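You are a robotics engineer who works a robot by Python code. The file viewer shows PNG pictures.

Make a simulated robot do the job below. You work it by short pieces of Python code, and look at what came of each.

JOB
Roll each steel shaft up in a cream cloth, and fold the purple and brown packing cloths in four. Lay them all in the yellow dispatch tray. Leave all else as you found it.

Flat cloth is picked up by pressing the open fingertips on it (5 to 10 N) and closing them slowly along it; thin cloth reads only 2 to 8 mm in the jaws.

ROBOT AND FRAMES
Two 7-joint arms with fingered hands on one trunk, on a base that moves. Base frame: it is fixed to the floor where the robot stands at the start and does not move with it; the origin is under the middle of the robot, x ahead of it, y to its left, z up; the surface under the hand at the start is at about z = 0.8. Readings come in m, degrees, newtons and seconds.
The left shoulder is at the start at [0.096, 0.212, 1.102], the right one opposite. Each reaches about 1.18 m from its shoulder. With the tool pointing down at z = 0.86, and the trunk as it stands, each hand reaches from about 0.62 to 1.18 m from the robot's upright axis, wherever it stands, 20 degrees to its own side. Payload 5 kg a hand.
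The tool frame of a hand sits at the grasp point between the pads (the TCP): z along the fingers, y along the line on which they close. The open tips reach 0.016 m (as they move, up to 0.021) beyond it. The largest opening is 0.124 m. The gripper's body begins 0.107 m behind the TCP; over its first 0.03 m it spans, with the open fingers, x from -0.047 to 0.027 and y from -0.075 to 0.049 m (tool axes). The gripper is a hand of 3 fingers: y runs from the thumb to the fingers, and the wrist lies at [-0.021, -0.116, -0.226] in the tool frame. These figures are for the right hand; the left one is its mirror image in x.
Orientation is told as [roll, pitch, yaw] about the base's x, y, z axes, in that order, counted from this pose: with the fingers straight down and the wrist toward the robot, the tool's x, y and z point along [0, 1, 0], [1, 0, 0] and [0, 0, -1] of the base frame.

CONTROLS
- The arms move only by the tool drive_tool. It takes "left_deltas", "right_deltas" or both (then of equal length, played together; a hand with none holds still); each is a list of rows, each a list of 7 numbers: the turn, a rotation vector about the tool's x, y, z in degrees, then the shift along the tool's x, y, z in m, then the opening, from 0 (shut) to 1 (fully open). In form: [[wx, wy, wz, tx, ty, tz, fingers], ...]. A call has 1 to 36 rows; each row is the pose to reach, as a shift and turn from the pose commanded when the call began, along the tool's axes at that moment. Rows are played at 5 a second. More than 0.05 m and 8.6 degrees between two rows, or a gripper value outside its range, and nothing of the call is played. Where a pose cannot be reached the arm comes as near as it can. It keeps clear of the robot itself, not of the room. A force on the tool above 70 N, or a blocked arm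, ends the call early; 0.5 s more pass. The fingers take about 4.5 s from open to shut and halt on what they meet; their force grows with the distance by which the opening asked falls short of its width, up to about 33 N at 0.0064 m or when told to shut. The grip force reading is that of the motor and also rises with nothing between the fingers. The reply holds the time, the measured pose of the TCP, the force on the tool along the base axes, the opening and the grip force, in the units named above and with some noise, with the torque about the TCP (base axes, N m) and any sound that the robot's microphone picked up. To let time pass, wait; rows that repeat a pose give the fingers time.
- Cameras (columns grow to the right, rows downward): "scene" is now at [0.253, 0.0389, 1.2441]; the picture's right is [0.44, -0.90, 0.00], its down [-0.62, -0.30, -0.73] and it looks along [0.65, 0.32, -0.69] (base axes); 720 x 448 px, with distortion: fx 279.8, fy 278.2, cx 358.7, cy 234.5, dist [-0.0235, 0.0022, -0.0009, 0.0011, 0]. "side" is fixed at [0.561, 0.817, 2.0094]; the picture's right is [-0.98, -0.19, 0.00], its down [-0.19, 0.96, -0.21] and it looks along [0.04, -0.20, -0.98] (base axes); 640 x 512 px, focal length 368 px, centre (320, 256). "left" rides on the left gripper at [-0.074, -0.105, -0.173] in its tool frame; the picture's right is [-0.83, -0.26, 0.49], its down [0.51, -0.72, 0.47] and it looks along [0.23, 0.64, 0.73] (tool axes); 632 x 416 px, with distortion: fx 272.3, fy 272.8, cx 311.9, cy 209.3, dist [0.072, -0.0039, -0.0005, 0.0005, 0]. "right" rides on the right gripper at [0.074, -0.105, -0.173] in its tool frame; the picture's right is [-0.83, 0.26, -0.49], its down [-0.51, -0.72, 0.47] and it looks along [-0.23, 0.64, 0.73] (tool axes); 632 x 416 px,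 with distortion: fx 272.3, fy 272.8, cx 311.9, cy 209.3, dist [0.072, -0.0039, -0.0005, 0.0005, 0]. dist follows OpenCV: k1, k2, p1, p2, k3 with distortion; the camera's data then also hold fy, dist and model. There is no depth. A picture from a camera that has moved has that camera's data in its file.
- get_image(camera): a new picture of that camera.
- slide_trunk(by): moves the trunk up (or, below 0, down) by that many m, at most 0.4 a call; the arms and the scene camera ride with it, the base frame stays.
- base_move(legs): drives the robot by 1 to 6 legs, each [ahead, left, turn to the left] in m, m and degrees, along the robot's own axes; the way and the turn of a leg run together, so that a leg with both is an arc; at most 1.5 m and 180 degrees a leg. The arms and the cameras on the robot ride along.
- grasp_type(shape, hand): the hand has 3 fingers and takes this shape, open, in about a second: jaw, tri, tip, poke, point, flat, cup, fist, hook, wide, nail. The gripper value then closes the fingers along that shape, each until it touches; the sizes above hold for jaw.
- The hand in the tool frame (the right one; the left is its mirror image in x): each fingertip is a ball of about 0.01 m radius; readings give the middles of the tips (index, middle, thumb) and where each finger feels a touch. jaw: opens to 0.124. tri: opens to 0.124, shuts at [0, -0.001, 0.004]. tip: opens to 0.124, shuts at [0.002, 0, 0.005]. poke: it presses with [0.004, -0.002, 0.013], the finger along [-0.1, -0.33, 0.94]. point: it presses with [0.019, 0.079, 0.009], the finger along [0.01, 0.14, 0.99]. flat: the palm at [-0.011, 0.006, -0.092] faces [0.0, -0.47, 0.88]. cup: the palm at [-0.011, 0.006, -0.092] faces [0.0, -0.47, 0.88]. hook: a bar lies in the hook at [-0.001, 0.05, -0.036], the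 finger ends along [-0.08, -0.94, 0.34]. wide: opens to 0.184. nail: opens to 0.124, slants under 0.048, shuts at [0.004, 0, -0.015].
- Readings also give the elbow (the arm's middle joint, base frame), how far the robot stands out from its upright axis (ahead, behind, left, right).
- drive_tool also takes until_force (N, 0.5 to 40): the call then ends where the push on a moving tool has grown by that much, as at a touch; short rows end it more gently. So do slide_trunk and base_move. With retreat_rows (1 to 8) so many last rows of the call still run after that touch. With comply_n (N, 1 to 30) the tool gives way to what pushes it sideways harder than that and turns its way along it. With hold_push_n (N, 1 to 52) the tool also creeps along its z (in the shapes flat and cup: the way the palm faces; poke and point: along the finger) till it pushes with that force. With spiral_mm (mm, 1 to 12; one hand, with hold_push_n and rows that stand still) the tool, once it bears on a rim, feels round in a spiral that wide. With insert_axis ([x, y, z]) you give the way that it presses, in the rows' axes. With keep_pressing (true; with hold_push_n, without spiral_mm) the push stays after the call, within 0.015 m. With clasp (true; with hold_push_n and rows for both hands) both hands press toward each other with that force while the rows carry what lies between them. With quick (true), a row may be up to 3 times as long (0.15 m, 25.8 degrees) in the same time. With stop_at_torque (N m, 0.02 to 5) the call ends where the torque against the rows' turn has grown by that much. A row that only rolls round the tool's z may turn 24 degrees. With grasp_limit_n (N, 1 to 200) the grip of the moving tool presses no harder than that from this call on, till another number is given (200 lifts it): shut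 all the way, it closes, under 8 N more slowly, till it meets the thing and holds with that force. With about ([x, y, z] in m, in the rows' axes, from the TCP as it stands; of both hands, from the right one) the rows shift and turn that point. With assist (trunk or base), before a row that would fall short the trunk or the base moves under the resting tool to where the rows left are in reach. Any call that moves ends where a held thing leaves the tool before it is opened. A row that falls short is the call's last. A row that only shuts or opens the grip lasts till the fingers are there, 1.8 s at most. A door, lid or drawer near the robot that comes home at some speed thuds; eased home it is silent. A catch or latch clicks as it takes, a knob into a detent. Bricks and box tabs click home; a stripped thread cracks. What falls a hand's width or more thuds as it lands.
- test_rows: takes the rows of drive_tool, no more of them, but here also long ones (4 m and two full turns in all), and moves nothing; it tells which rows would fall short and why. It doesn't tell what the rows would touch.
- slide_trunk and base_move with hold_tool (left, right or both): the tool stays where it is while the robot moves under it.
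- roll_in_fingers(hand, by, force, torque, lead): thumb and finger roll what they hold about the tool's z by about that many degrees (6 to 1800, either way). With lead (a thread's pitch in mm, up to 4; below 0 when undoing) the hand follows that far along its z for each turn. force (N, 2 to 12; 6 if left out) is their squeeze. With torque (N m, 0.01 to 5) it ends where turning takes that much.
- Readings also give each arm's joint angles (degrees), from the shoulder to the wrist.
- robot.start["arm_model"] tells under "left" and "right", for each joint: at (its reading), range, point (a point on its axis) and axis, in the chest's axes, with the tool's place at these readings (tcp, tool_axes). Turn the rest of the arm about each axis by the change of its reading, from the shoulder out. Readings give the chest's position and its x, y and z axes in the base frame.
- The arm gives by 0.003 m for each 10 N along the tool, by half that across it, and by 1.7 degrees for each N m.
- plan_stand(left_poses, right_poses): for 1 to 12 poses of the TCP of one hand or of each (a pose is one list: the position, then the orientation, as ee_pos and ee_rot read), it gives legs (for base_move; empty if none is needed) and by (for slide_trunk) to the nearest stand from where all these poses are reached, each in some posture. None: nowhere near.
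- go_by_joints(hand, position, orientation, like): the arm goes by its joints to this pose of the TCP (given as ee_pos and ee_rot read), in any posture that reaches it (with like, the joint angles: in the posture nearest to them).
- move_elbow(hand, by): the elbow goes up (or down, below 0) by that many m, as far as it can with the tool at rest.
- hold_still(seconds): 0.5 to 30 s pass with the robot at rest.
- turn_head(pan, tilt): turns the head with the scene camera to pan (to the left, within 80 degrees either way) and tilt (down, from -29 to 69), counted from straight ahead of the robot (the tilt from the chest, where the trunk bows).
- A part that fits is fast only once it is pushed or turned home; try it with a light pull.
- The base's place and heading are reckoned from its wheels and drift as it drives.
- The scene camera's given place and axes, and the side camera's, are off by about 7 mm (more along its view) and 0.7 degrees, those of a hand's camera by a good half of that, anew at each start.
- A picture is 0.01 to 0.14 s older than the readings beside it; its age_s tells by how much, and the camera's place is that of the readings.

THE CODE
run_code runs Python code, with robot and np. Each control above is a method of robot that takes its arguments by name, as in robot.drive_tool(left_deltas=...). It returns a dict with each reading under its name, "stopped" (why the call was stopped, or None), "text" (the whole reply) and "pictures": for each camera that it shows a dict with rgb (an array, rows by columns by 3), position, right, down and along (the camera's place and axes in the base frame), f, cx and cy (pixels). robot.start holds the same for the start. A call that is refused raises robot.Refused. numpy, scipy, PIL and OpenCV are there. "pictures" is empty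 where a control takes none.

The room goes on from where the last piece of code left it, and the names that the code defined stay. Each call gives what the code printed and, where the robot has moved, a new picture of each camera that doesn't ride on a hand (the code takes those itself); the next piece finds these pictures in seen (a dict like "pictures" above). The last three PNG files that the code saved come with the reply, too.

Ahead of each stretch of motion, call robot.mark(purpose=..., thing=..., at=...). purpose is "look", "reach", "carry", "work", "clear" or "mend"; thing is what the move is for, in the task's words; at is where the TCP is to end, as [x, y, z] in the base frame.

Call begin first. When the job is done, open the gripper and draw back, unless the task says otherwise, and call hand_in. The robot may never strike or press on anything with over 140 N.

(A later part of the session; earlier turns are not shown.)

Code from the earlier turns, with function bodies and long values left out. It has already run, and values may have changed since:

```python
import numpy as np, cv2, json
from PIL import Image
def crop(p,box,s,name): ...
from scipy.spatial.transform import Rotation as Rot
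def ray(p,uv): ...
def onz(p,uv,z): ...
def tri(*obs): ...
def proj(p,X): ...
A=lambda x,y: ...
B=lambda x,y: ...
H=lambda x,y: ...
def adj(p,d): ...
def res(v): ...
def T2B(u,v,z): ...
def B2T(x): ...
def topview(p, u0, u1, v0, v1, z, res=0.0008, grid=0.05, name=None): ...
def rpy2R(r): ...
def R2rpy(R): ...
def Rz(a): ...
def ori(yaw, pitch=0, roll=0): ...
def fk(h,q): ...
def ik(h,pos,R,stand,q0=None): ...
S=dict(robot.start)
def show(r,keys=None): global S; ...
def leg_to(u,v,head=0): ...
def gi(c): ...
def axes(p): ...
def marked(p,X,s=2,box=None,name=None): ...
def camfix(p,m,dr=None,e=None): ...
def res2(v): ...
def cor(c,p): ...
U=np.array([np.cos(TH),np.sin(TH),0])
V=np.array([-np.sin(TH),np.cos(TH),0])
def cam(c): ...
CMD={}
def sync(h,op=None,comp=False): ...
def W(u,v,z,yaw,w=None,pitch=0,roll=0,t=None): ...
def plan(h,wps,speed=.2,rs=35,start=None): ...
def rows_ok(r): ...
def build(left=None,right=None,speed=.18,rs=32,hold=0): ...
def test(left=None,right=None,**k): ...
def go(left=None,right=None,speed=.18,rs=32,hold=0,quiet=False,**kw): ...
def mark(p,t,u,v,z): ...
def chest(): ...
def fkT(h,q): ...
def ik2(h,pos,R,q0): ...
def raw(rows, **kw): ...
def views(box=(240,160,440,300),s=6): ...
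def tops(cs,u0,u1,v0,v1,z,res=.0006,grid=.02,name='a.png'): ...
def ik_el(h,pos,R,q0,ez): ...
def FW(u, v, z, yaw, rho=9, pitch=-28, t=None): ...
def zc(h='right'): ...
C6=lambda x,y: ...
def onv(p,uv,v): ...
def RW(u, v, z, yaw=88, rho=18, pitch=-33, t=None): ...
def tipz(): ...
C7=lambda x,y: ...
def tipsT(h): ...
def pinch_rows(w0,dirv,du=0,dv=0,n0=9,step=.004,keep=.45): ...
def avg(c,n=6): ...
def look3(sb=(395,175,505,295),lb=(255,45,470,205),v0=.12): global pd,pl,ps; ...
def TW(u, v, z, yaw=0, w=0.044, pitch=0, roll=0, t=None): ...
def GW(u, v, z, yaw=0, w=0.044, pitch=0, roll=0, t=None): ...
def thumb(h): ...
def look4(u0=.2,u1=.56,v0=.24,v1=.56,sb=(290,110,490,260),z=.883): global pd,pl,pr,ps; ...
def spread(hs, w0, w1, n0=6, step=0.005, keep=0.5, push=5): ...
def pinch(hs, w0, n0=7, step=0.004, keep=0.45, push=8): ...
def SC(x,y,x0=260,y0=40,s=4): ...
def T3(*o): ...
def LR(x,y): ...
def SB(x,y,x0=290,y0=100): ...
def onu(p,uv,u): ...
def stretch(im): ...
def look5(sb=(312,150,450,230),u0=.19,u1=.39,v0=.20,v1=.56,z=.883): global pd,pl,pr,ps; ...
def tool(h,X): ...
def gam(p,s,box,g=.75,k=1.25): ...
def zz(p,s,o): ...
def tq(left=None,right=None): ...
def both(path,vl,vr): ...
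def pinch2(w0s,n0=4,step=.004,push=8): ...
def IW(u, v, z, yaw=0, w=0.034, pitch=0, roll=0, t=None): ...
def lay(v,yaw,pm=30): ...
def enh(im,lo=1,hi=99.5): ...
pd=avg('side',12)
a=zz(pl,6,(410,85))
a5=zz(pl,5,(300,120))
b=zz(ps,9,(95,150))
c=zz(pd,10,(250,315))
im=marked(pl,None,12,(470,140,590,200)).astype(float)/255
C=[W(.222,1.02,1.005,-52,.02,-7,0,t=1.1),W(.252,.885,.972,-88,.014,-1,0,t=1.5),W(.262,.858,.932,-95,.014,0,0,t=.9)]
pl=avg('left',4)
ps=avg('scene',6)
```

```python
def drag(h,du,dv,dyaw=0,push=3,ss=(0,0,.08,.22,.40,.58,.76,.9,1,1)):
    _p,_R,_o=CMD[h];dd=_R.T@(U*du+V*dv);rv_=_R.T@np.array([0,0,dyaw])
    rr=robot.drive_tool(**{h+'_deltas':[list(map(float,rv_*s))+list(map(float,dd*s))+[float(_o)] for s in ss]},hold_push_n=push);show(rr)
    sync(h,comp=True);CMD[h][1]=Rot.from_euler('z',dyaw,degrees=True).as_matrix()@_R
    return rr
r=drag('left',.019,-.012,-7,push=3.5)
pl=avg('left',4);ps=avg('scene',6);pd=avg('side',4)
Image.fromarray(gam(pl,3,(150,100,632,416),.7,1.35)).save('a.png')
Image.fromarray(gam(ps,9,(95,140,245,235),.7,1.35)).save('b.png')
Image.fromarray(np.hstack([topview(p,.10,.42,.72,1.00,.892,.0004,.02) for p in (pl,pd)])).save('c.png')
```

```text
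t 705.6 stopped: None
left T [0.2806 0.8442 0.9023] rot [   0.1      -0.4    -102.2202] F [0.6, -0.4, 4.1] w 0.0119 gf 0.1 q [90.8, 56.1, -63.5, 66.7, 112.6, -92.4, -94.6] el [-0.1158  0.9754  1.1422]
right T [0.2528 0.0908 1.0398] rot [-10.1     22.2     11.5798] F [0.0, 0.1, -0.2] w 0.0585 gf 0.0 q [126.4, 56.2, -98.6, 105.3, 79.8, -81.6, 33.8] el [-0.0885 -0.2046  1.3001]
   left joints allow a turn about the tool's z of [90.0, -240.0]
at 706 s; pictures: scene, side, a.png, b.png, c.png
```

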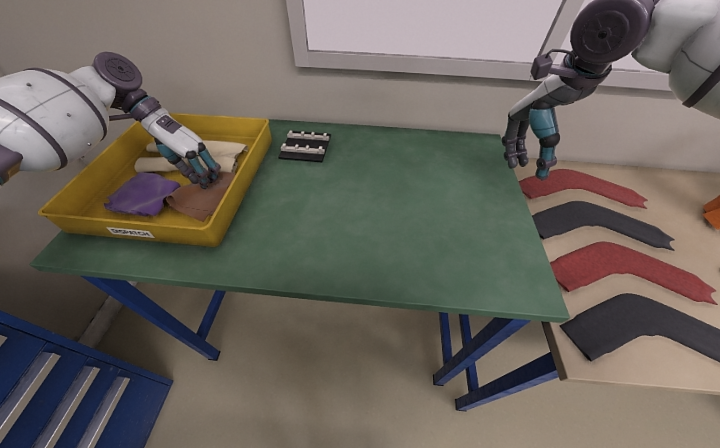

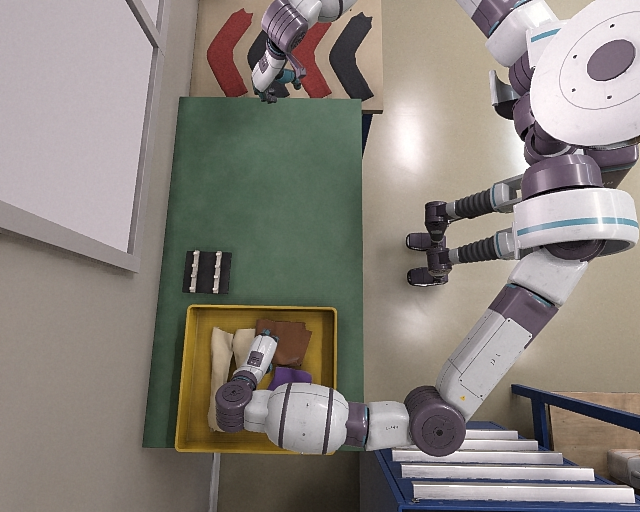

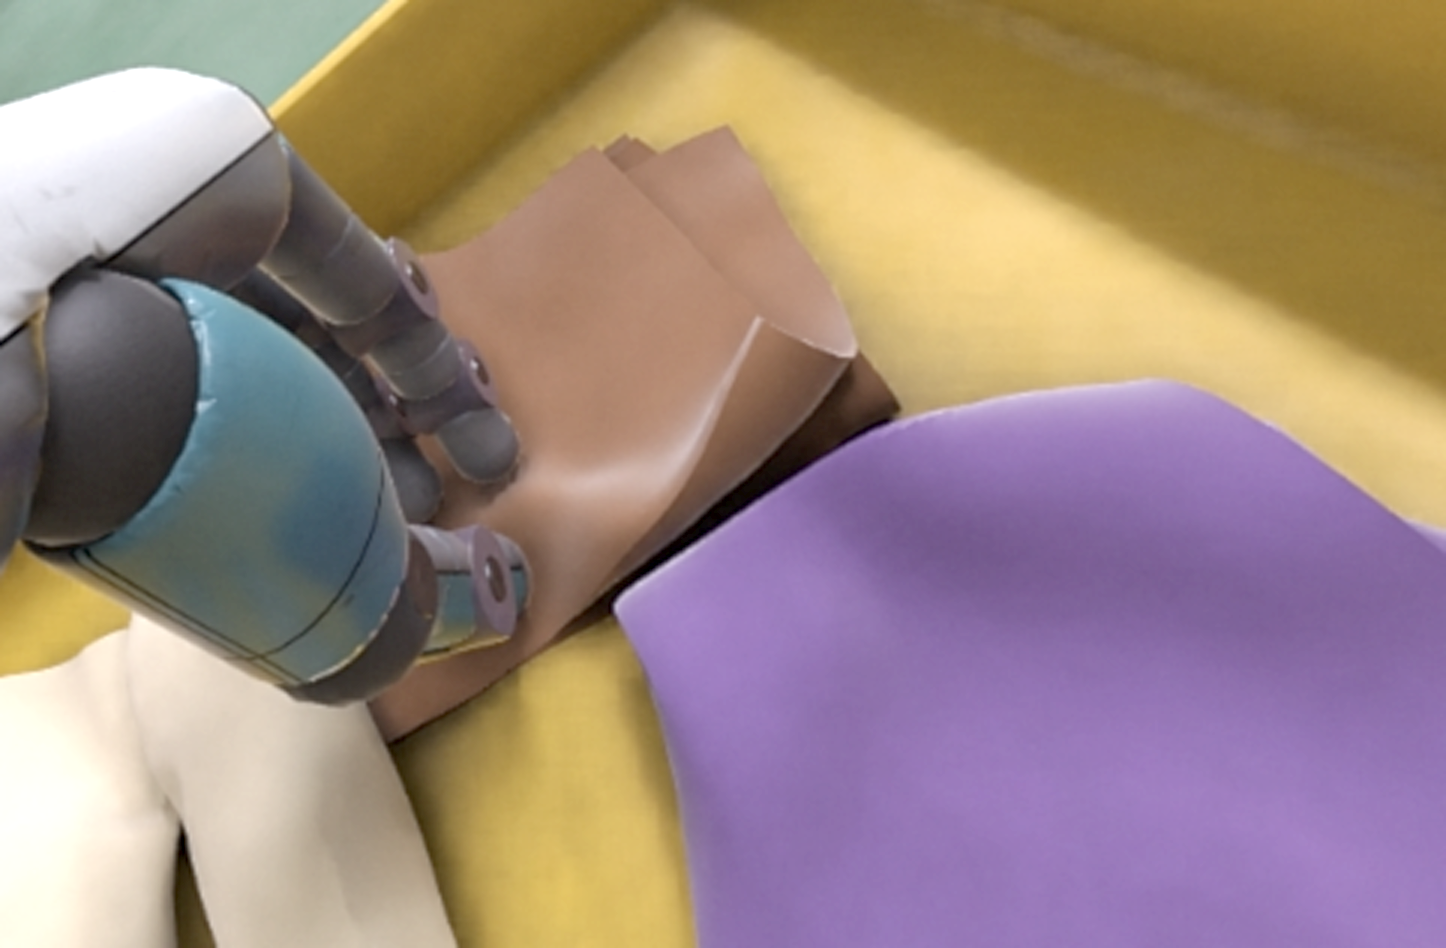

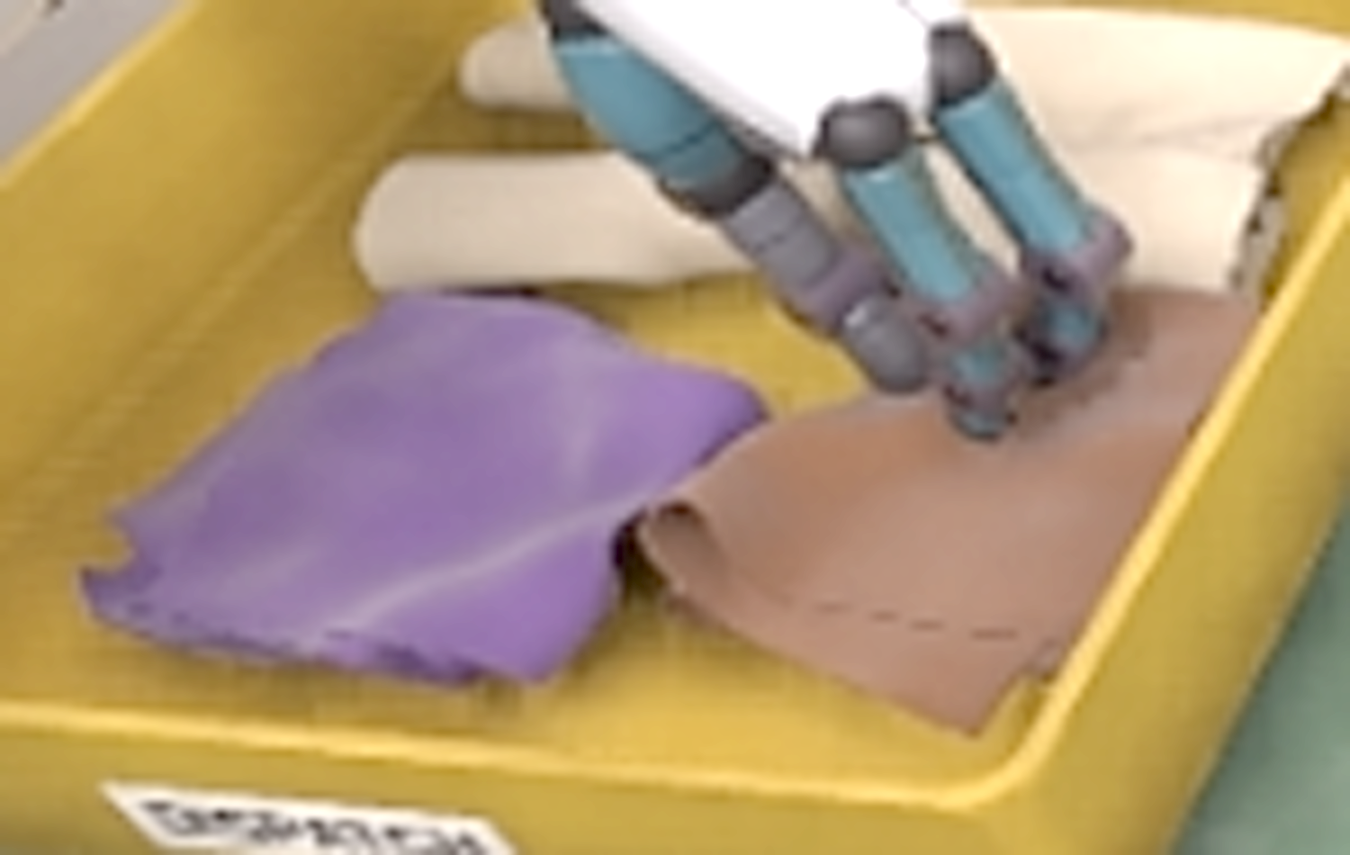

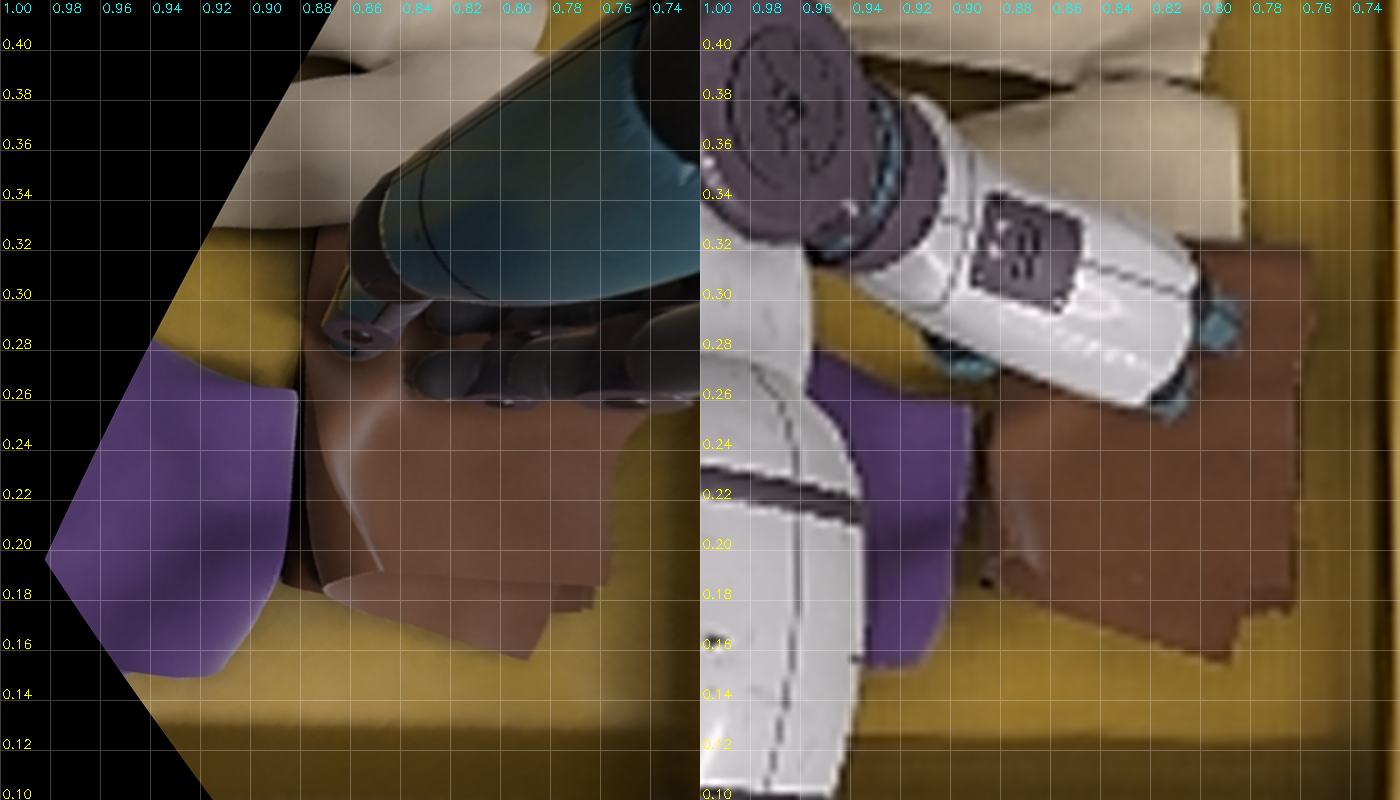

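```python
mark('mend','purple packing cloth',.212,.968,.902)
C=[W(.277,.848,.932,-101,.014,0,0,t=.7),W(.225,.925,.938,-98,.014,0,0,t=.9),W(.212,.943,.915,-97,.014,0,0,t=.7)]
r=go(C,quiet=True)
r=go([W(.212,.943,.895,-97,.014,0,0,t=.9)],until_force=3,quiet=True)
r=drag('left',0,.026,0,push=3.5)
pl=avg('left',4);ps=avg('scene',6);pd=avg('side',4)
Image.fromarray(gam(pl,3,(150,100,632,416),.7,1.35)).save('a.png')
Image.fromarray(gam(ps,9,(85,140,245,235),.7,1.35)).save('b.png')
Image.fromarray(np.hstack([topview(p,.10,.36,.74,1.04,.895,.0004,.02) for p in (pl,pd)])).save('c.png')
```

```text
t 712.6 stopped: None
left T [0.2126 0.9696 0.9023] rot [  0.      -0.2    -97.1202] F [0.7, -1.5, 4.0] w 0.0128 gf 0.1 q [86.0, 66.4, -60.3, 66.1, 115.3, -93.9, -100.3] el [-0.1888  1.0211  1.1571]
right T [0.253  0.0905 1.0395] rot [-10.1     22.2     11.5798] F [-0.1, 0.8, 0.2] w 0.0585 gf 0.0 q [126.5, 56.2, -98.6, 105.3, 79.8, -81.7, 33.8] el [-0.0885 -0.2046  1.3001]
   left joints allow a turn about the tool's z of [80.0, -250.0]
at 713 s; pictures: scene, side, a.png, b.png, c.png
```

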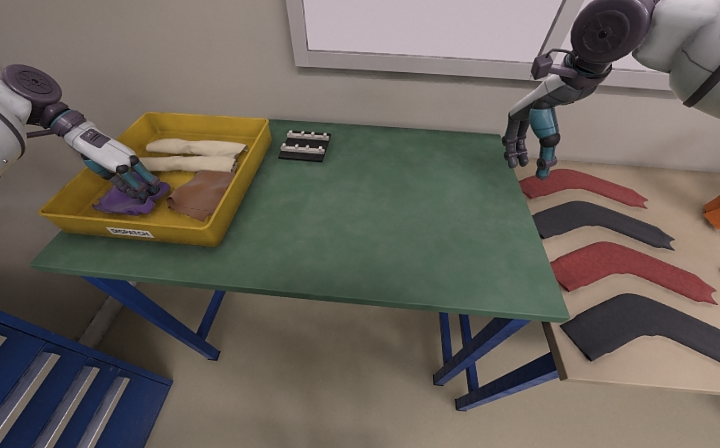

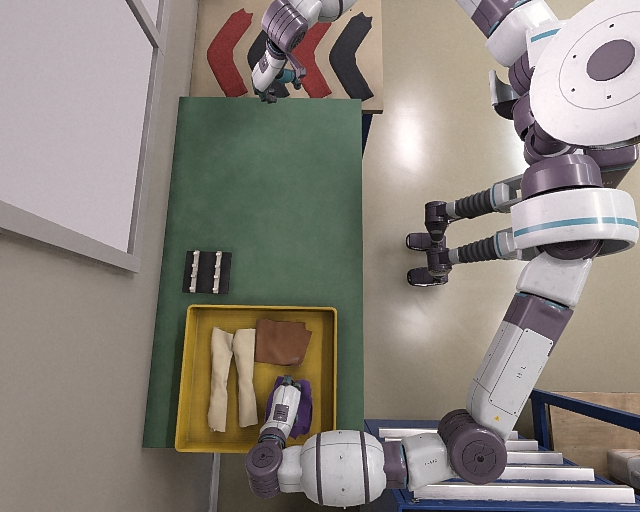

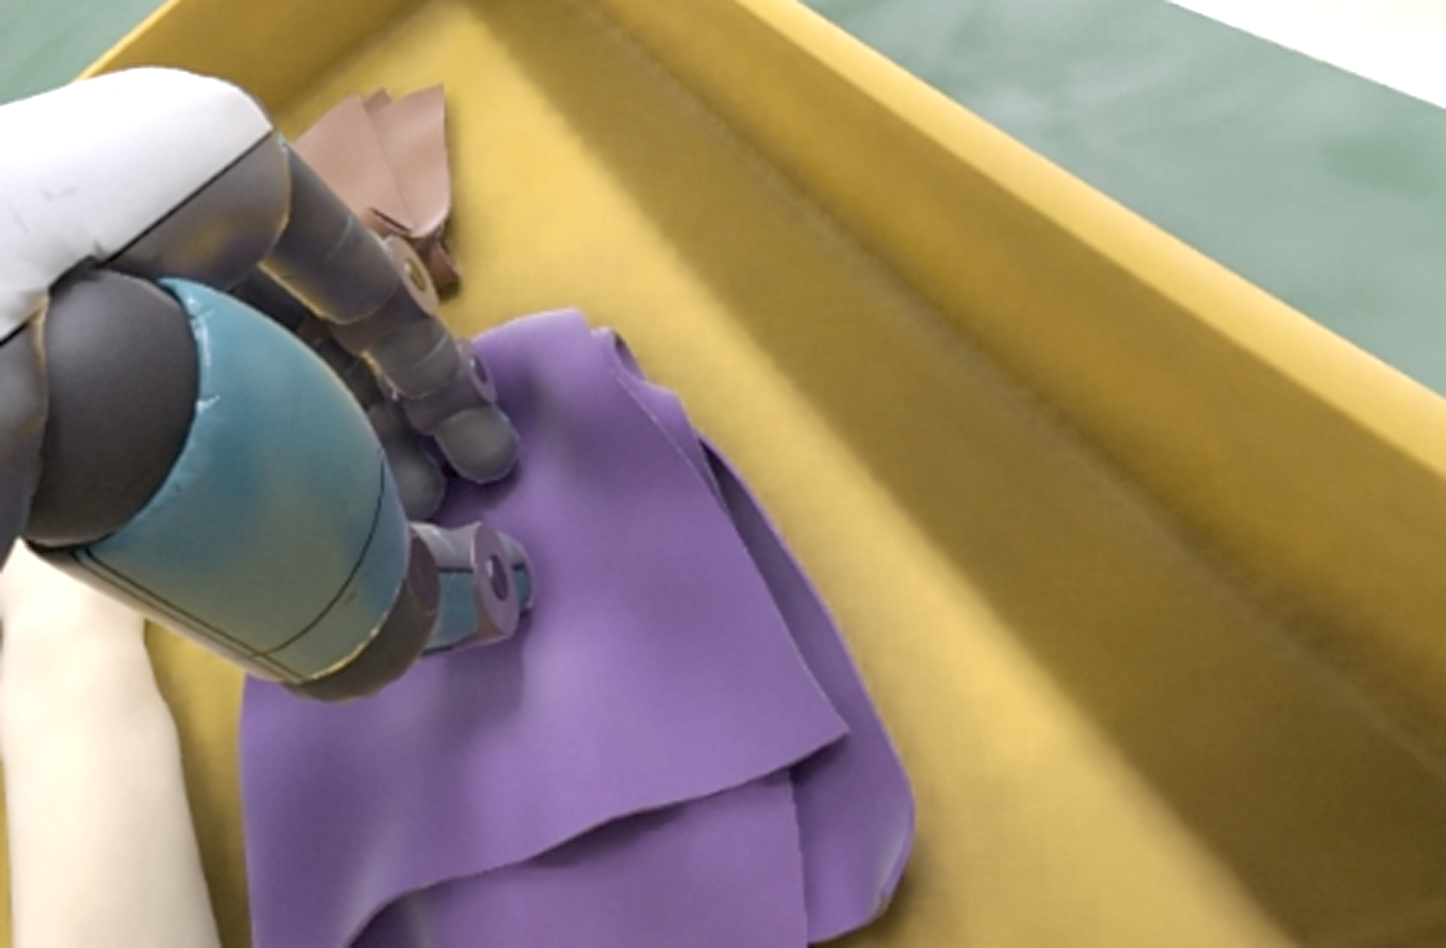

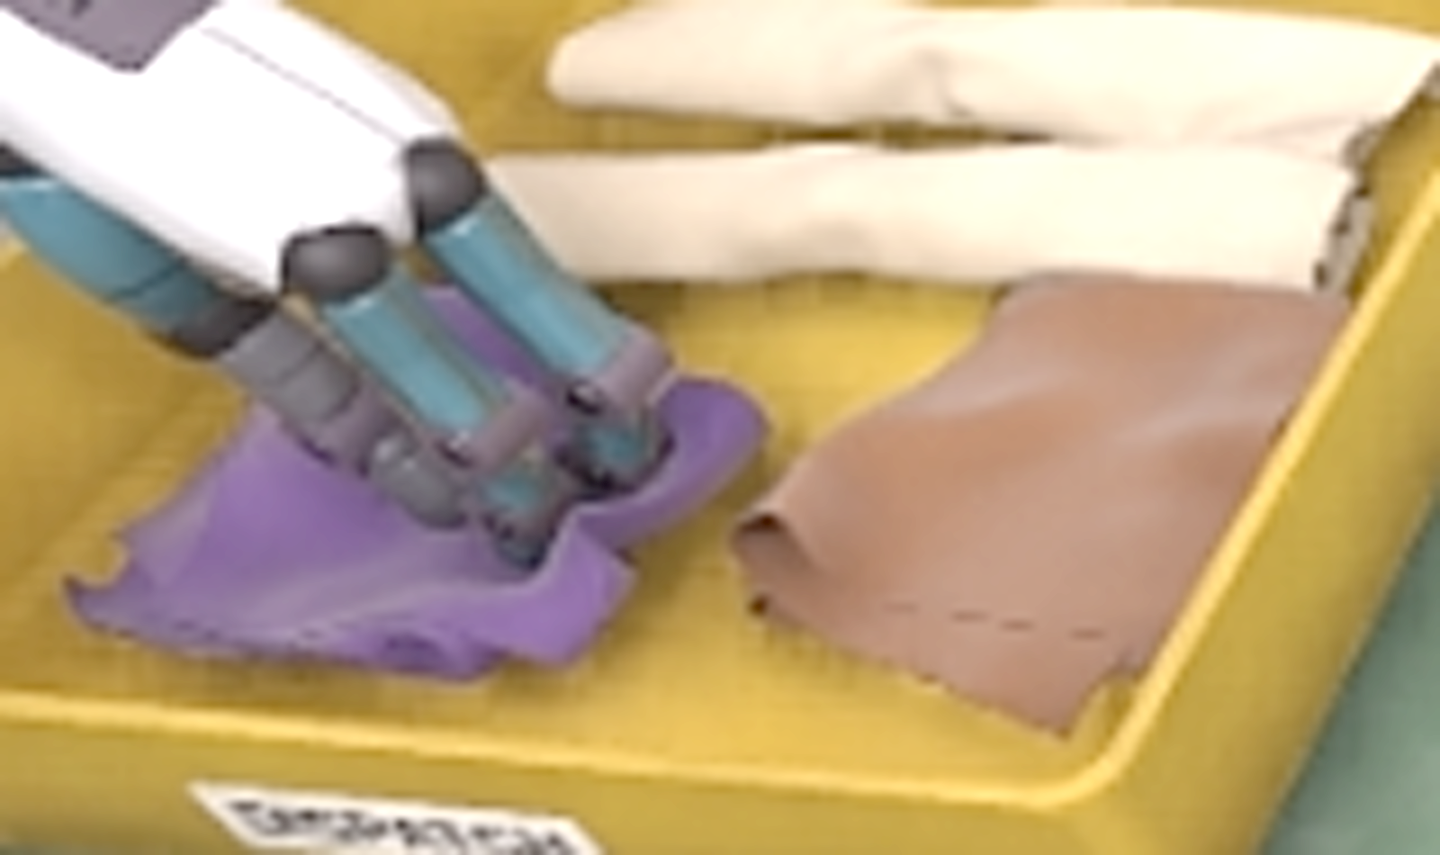

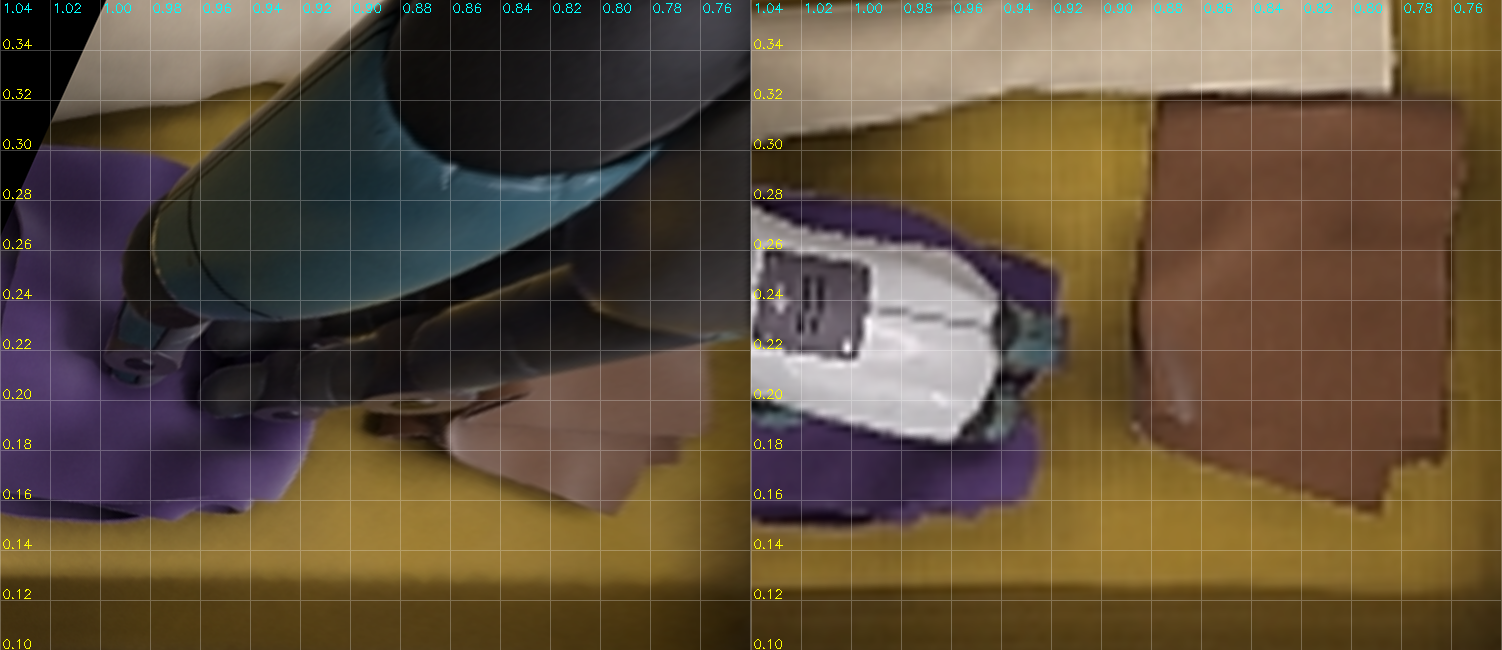

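```python
C=[W(.212,.967,.928,-97,.016,0,0,t=.7),W(.209,.934,.936,-97,.03,2,0,t=.8),W(.208,.926,.912,-97,.03,3.5,0,t=.7)]
r=go(C,quiet=True)
print(tipsT('left'))
tq0=np.array(S['left_ft_torque']);f0=np.array(S['left_ft_force'])
pl=avg('left',4);ps=avg('scene',6);pd=avg('side',4)
Image.fromarray(gam(pl,4,(200,150,500,416),.7,1.35)).save('a.png')
Image.fromarray(gam(ps,9,(85,140,245,235),.7,1.35)).save('b.png')
Image.fromarray(np.hstack([topview(p,.10,.36,.80,1.10,.895,.0004,.02) for p in (pl,pd)])).save('c.png')
```

```text
[[0.1977 0.9033 0.9053]
 [0.2213 0.9011 0.9048]
 [0.2109 0.9509 0.9101]]
at 715 s; pictures: scene, side, a.png, b.png, c.png
```

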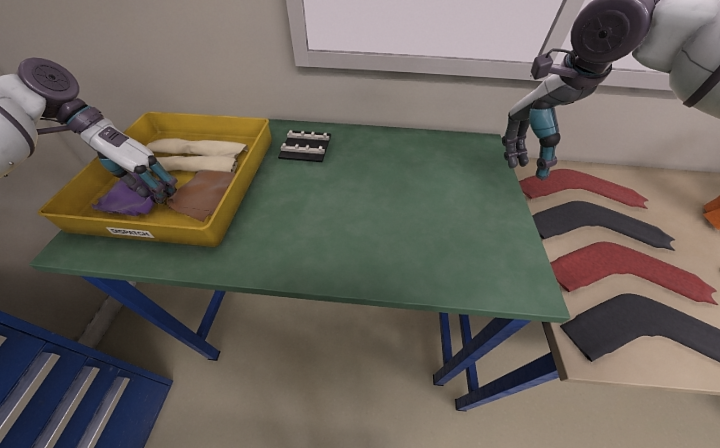

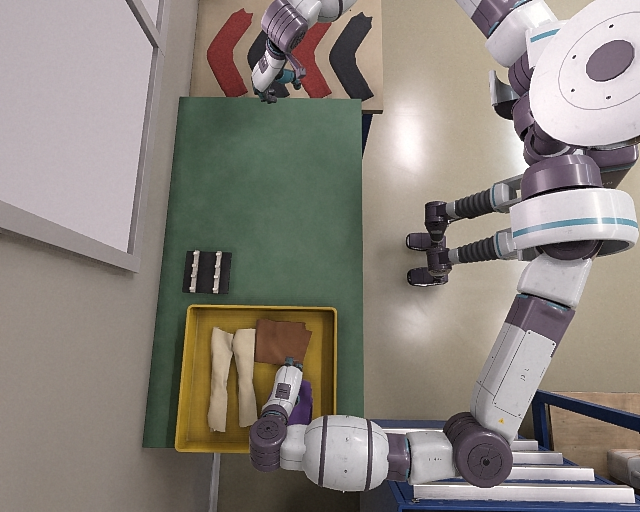

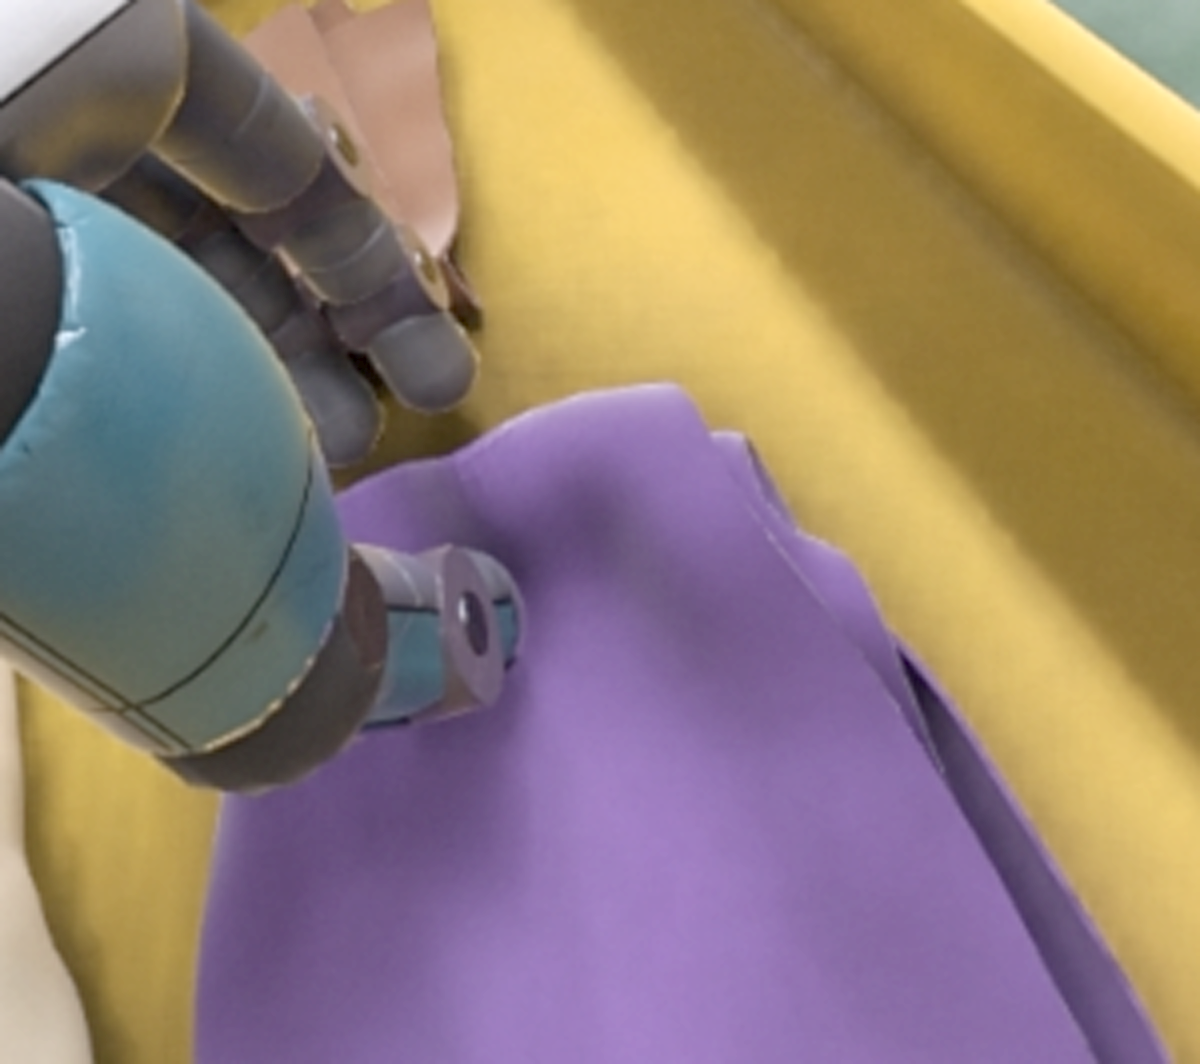

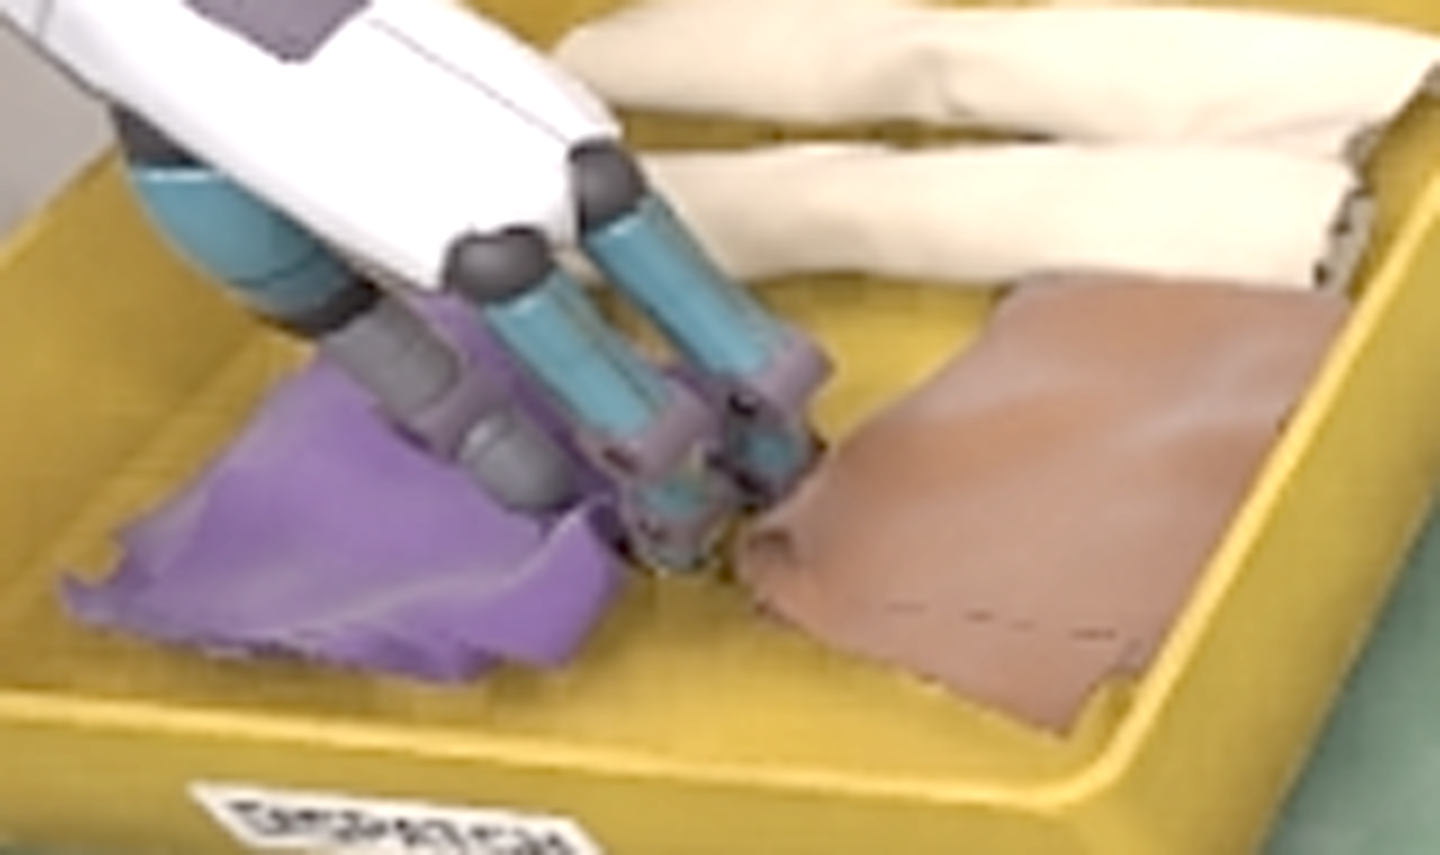

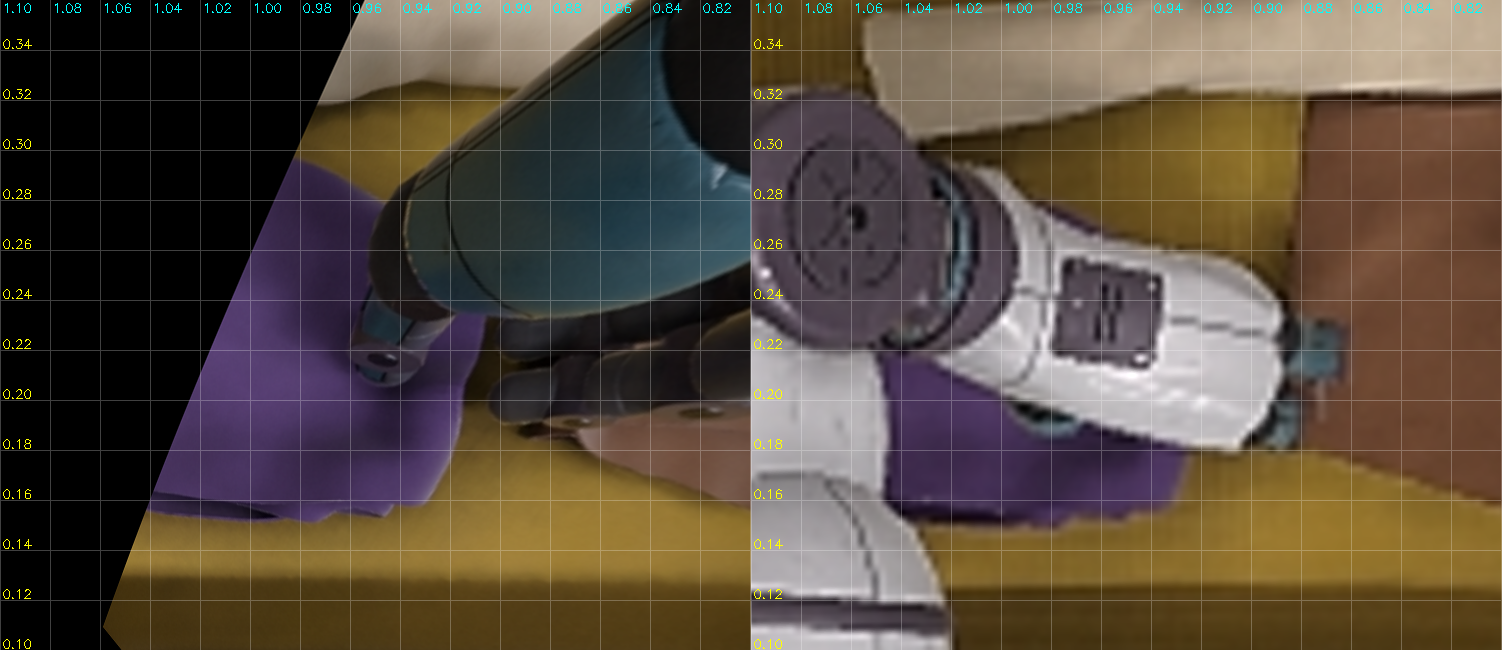

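```python
r=go([W(.209,.932,.9035,-97,.036,3,0,t=.8)],quiet=True)
r=pinch(['left'],.036,n0=4,keep=-.45,push=6)
print(tipsT('left'))
pl=avg('left',4);ps=avg('scene',6)
Image.fromarray(gam(pl,4,(200,150,500,416),.7,1.35)).save('a.png')
Image.fromarray(gam(ps,9,(85,140,245,235),.7,1.35)).save('b.png')
```

```text
t 719.9 stopped: None
left T [0.2105 0.9483 0.8995] rot [ -0.1      2.8    -97.1202] F [-2.8, -0.7, 9.5] w 0.0056 gf 33.6 q [85.5, 67.2, -60.6, 71.6, 113.0, -91.0, -96.4] el [-0.1953  1.0242  1.1579]
right T [0.2522 0.0907 1.04  ] rot [-10.1     22.2     11.5798] F [-0.1, 0.0, -0.1] w 0.0585 gf 0.0 q [126.4, 56.2, -98.6, 105.3, 79.8, -81.6, 33.8] el [-0.0885 -0.2046  1.3001]
   left_mean force [0.78, -1.26, 7.21]
   left_touch [[-0.0112, 0.0152, 0.0156], None, None]
   right_mean force [0.04, 0.38, 0.04]
   left joints allow a turn about the tool's z of [90.0, -240.0]
[[0.2026 0.9349 0.8932]
 [0.2247 0.9406 0.8972]
 [0.2102 0.9536 0.8997]]
at 720 s; pictures: scene, side, a.png, b.png
```

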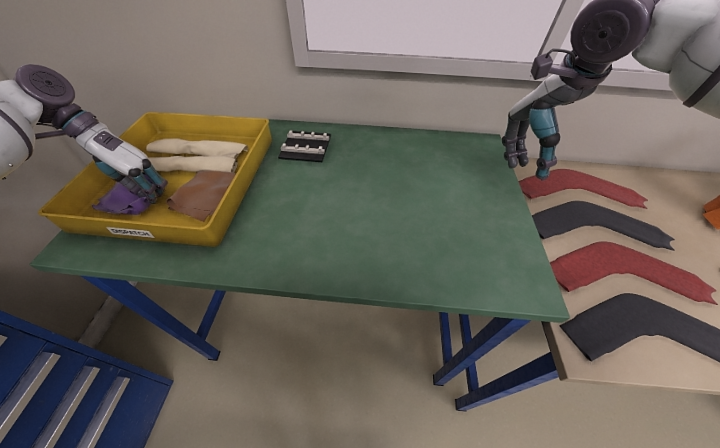

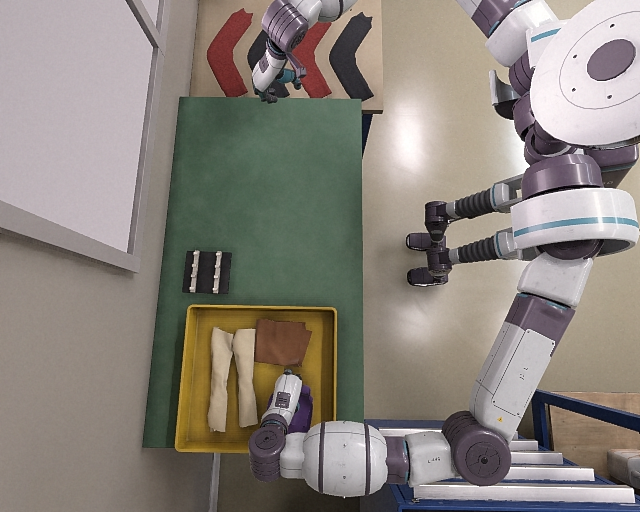

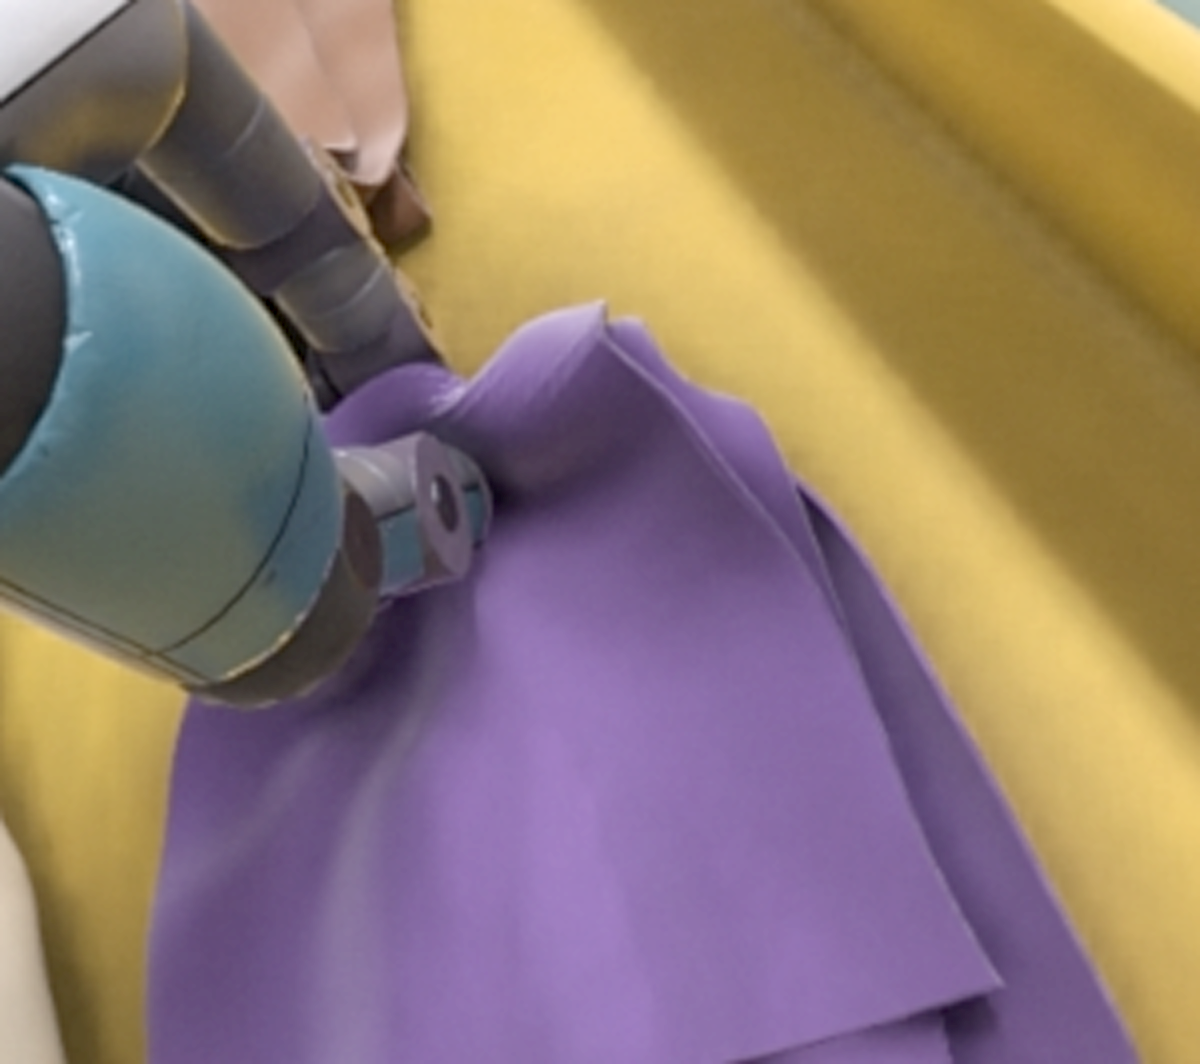

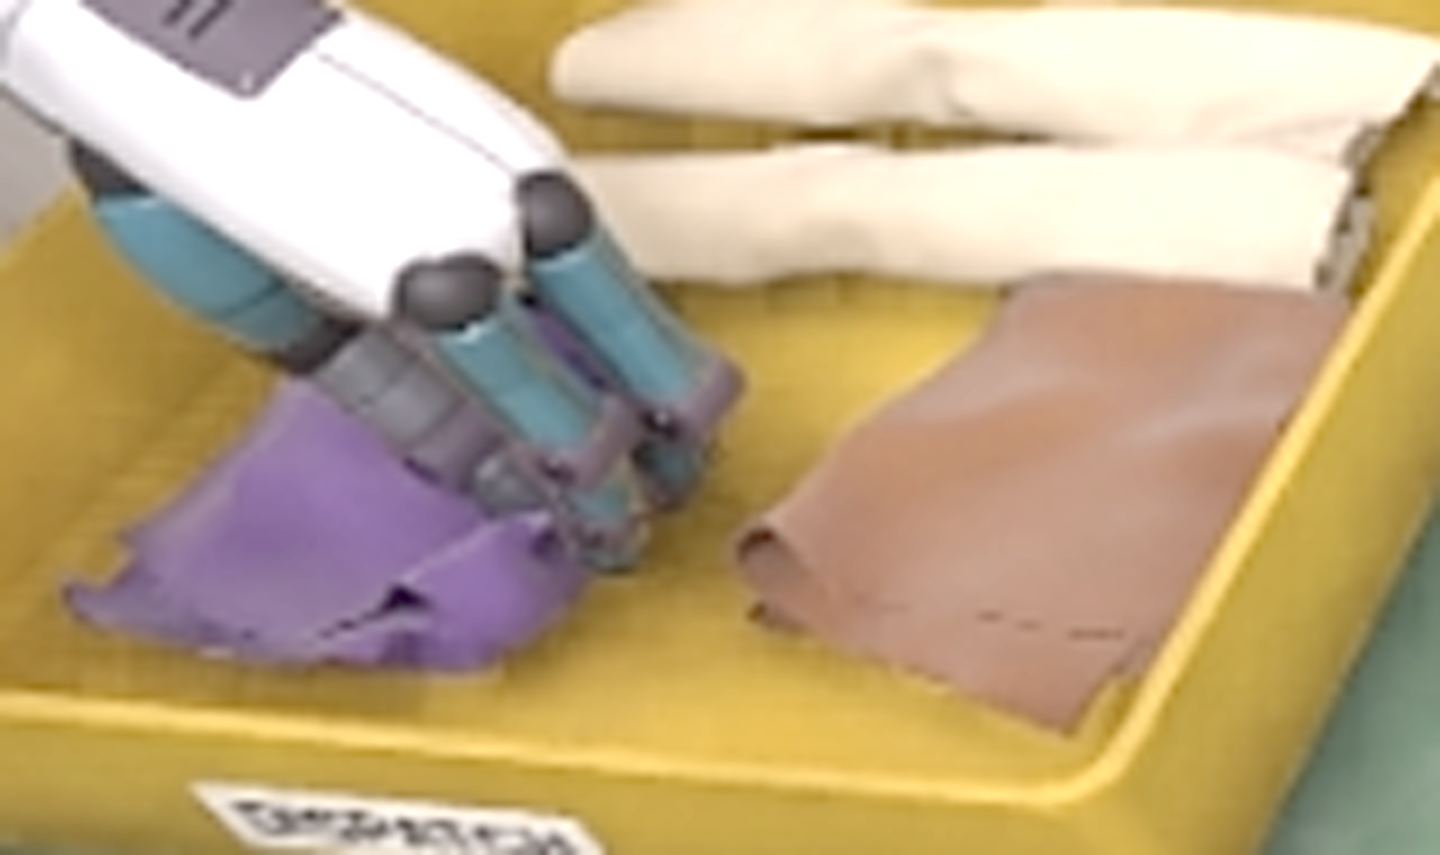

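```python
r=go([W(.2105,.949,.915,-97,0,3,0,t=.6),W(.211,.958,.955,-97,0,2,0,t=1.0)])
pl=avg('left',4);ps=avg('scene',6)
Image.fromarray(gam(pl,4,(200,150,500,416),.7,1.35)).save('a.png')
Image.fromarray(gam(ps,10,(65,140,205,235),.7,1.35)).save('b.png')
```

```text
t 722.2 stopped: None
left T [0.2118 0.9589 0.9543] rot [  0.3      1.9    -97.1202] F [0.6, -0.6, -0.5] w 0.0045 gf 33.0 q [88.3, 68.0, -58.0, 71.4, 113.6, -95.9, -94.7] el [-0.1958  1.0273  1.172 ]
right T [0.2532 0.0909 1.0397] rot [-10.1     22.2     11.5798] F [0.1, 0.6, -0.1] w 0.0585 gf 0.0 q [126.5, 56.2, -98.6, 105.3, 79.8, -81.7, 33.8] el [-0.0885 -0.2046  1.3001]
   left joints allow a turn about the tool's z of [90.0, -250.0]
at 722 s; pictures: scene, side, a.png, b.png
```

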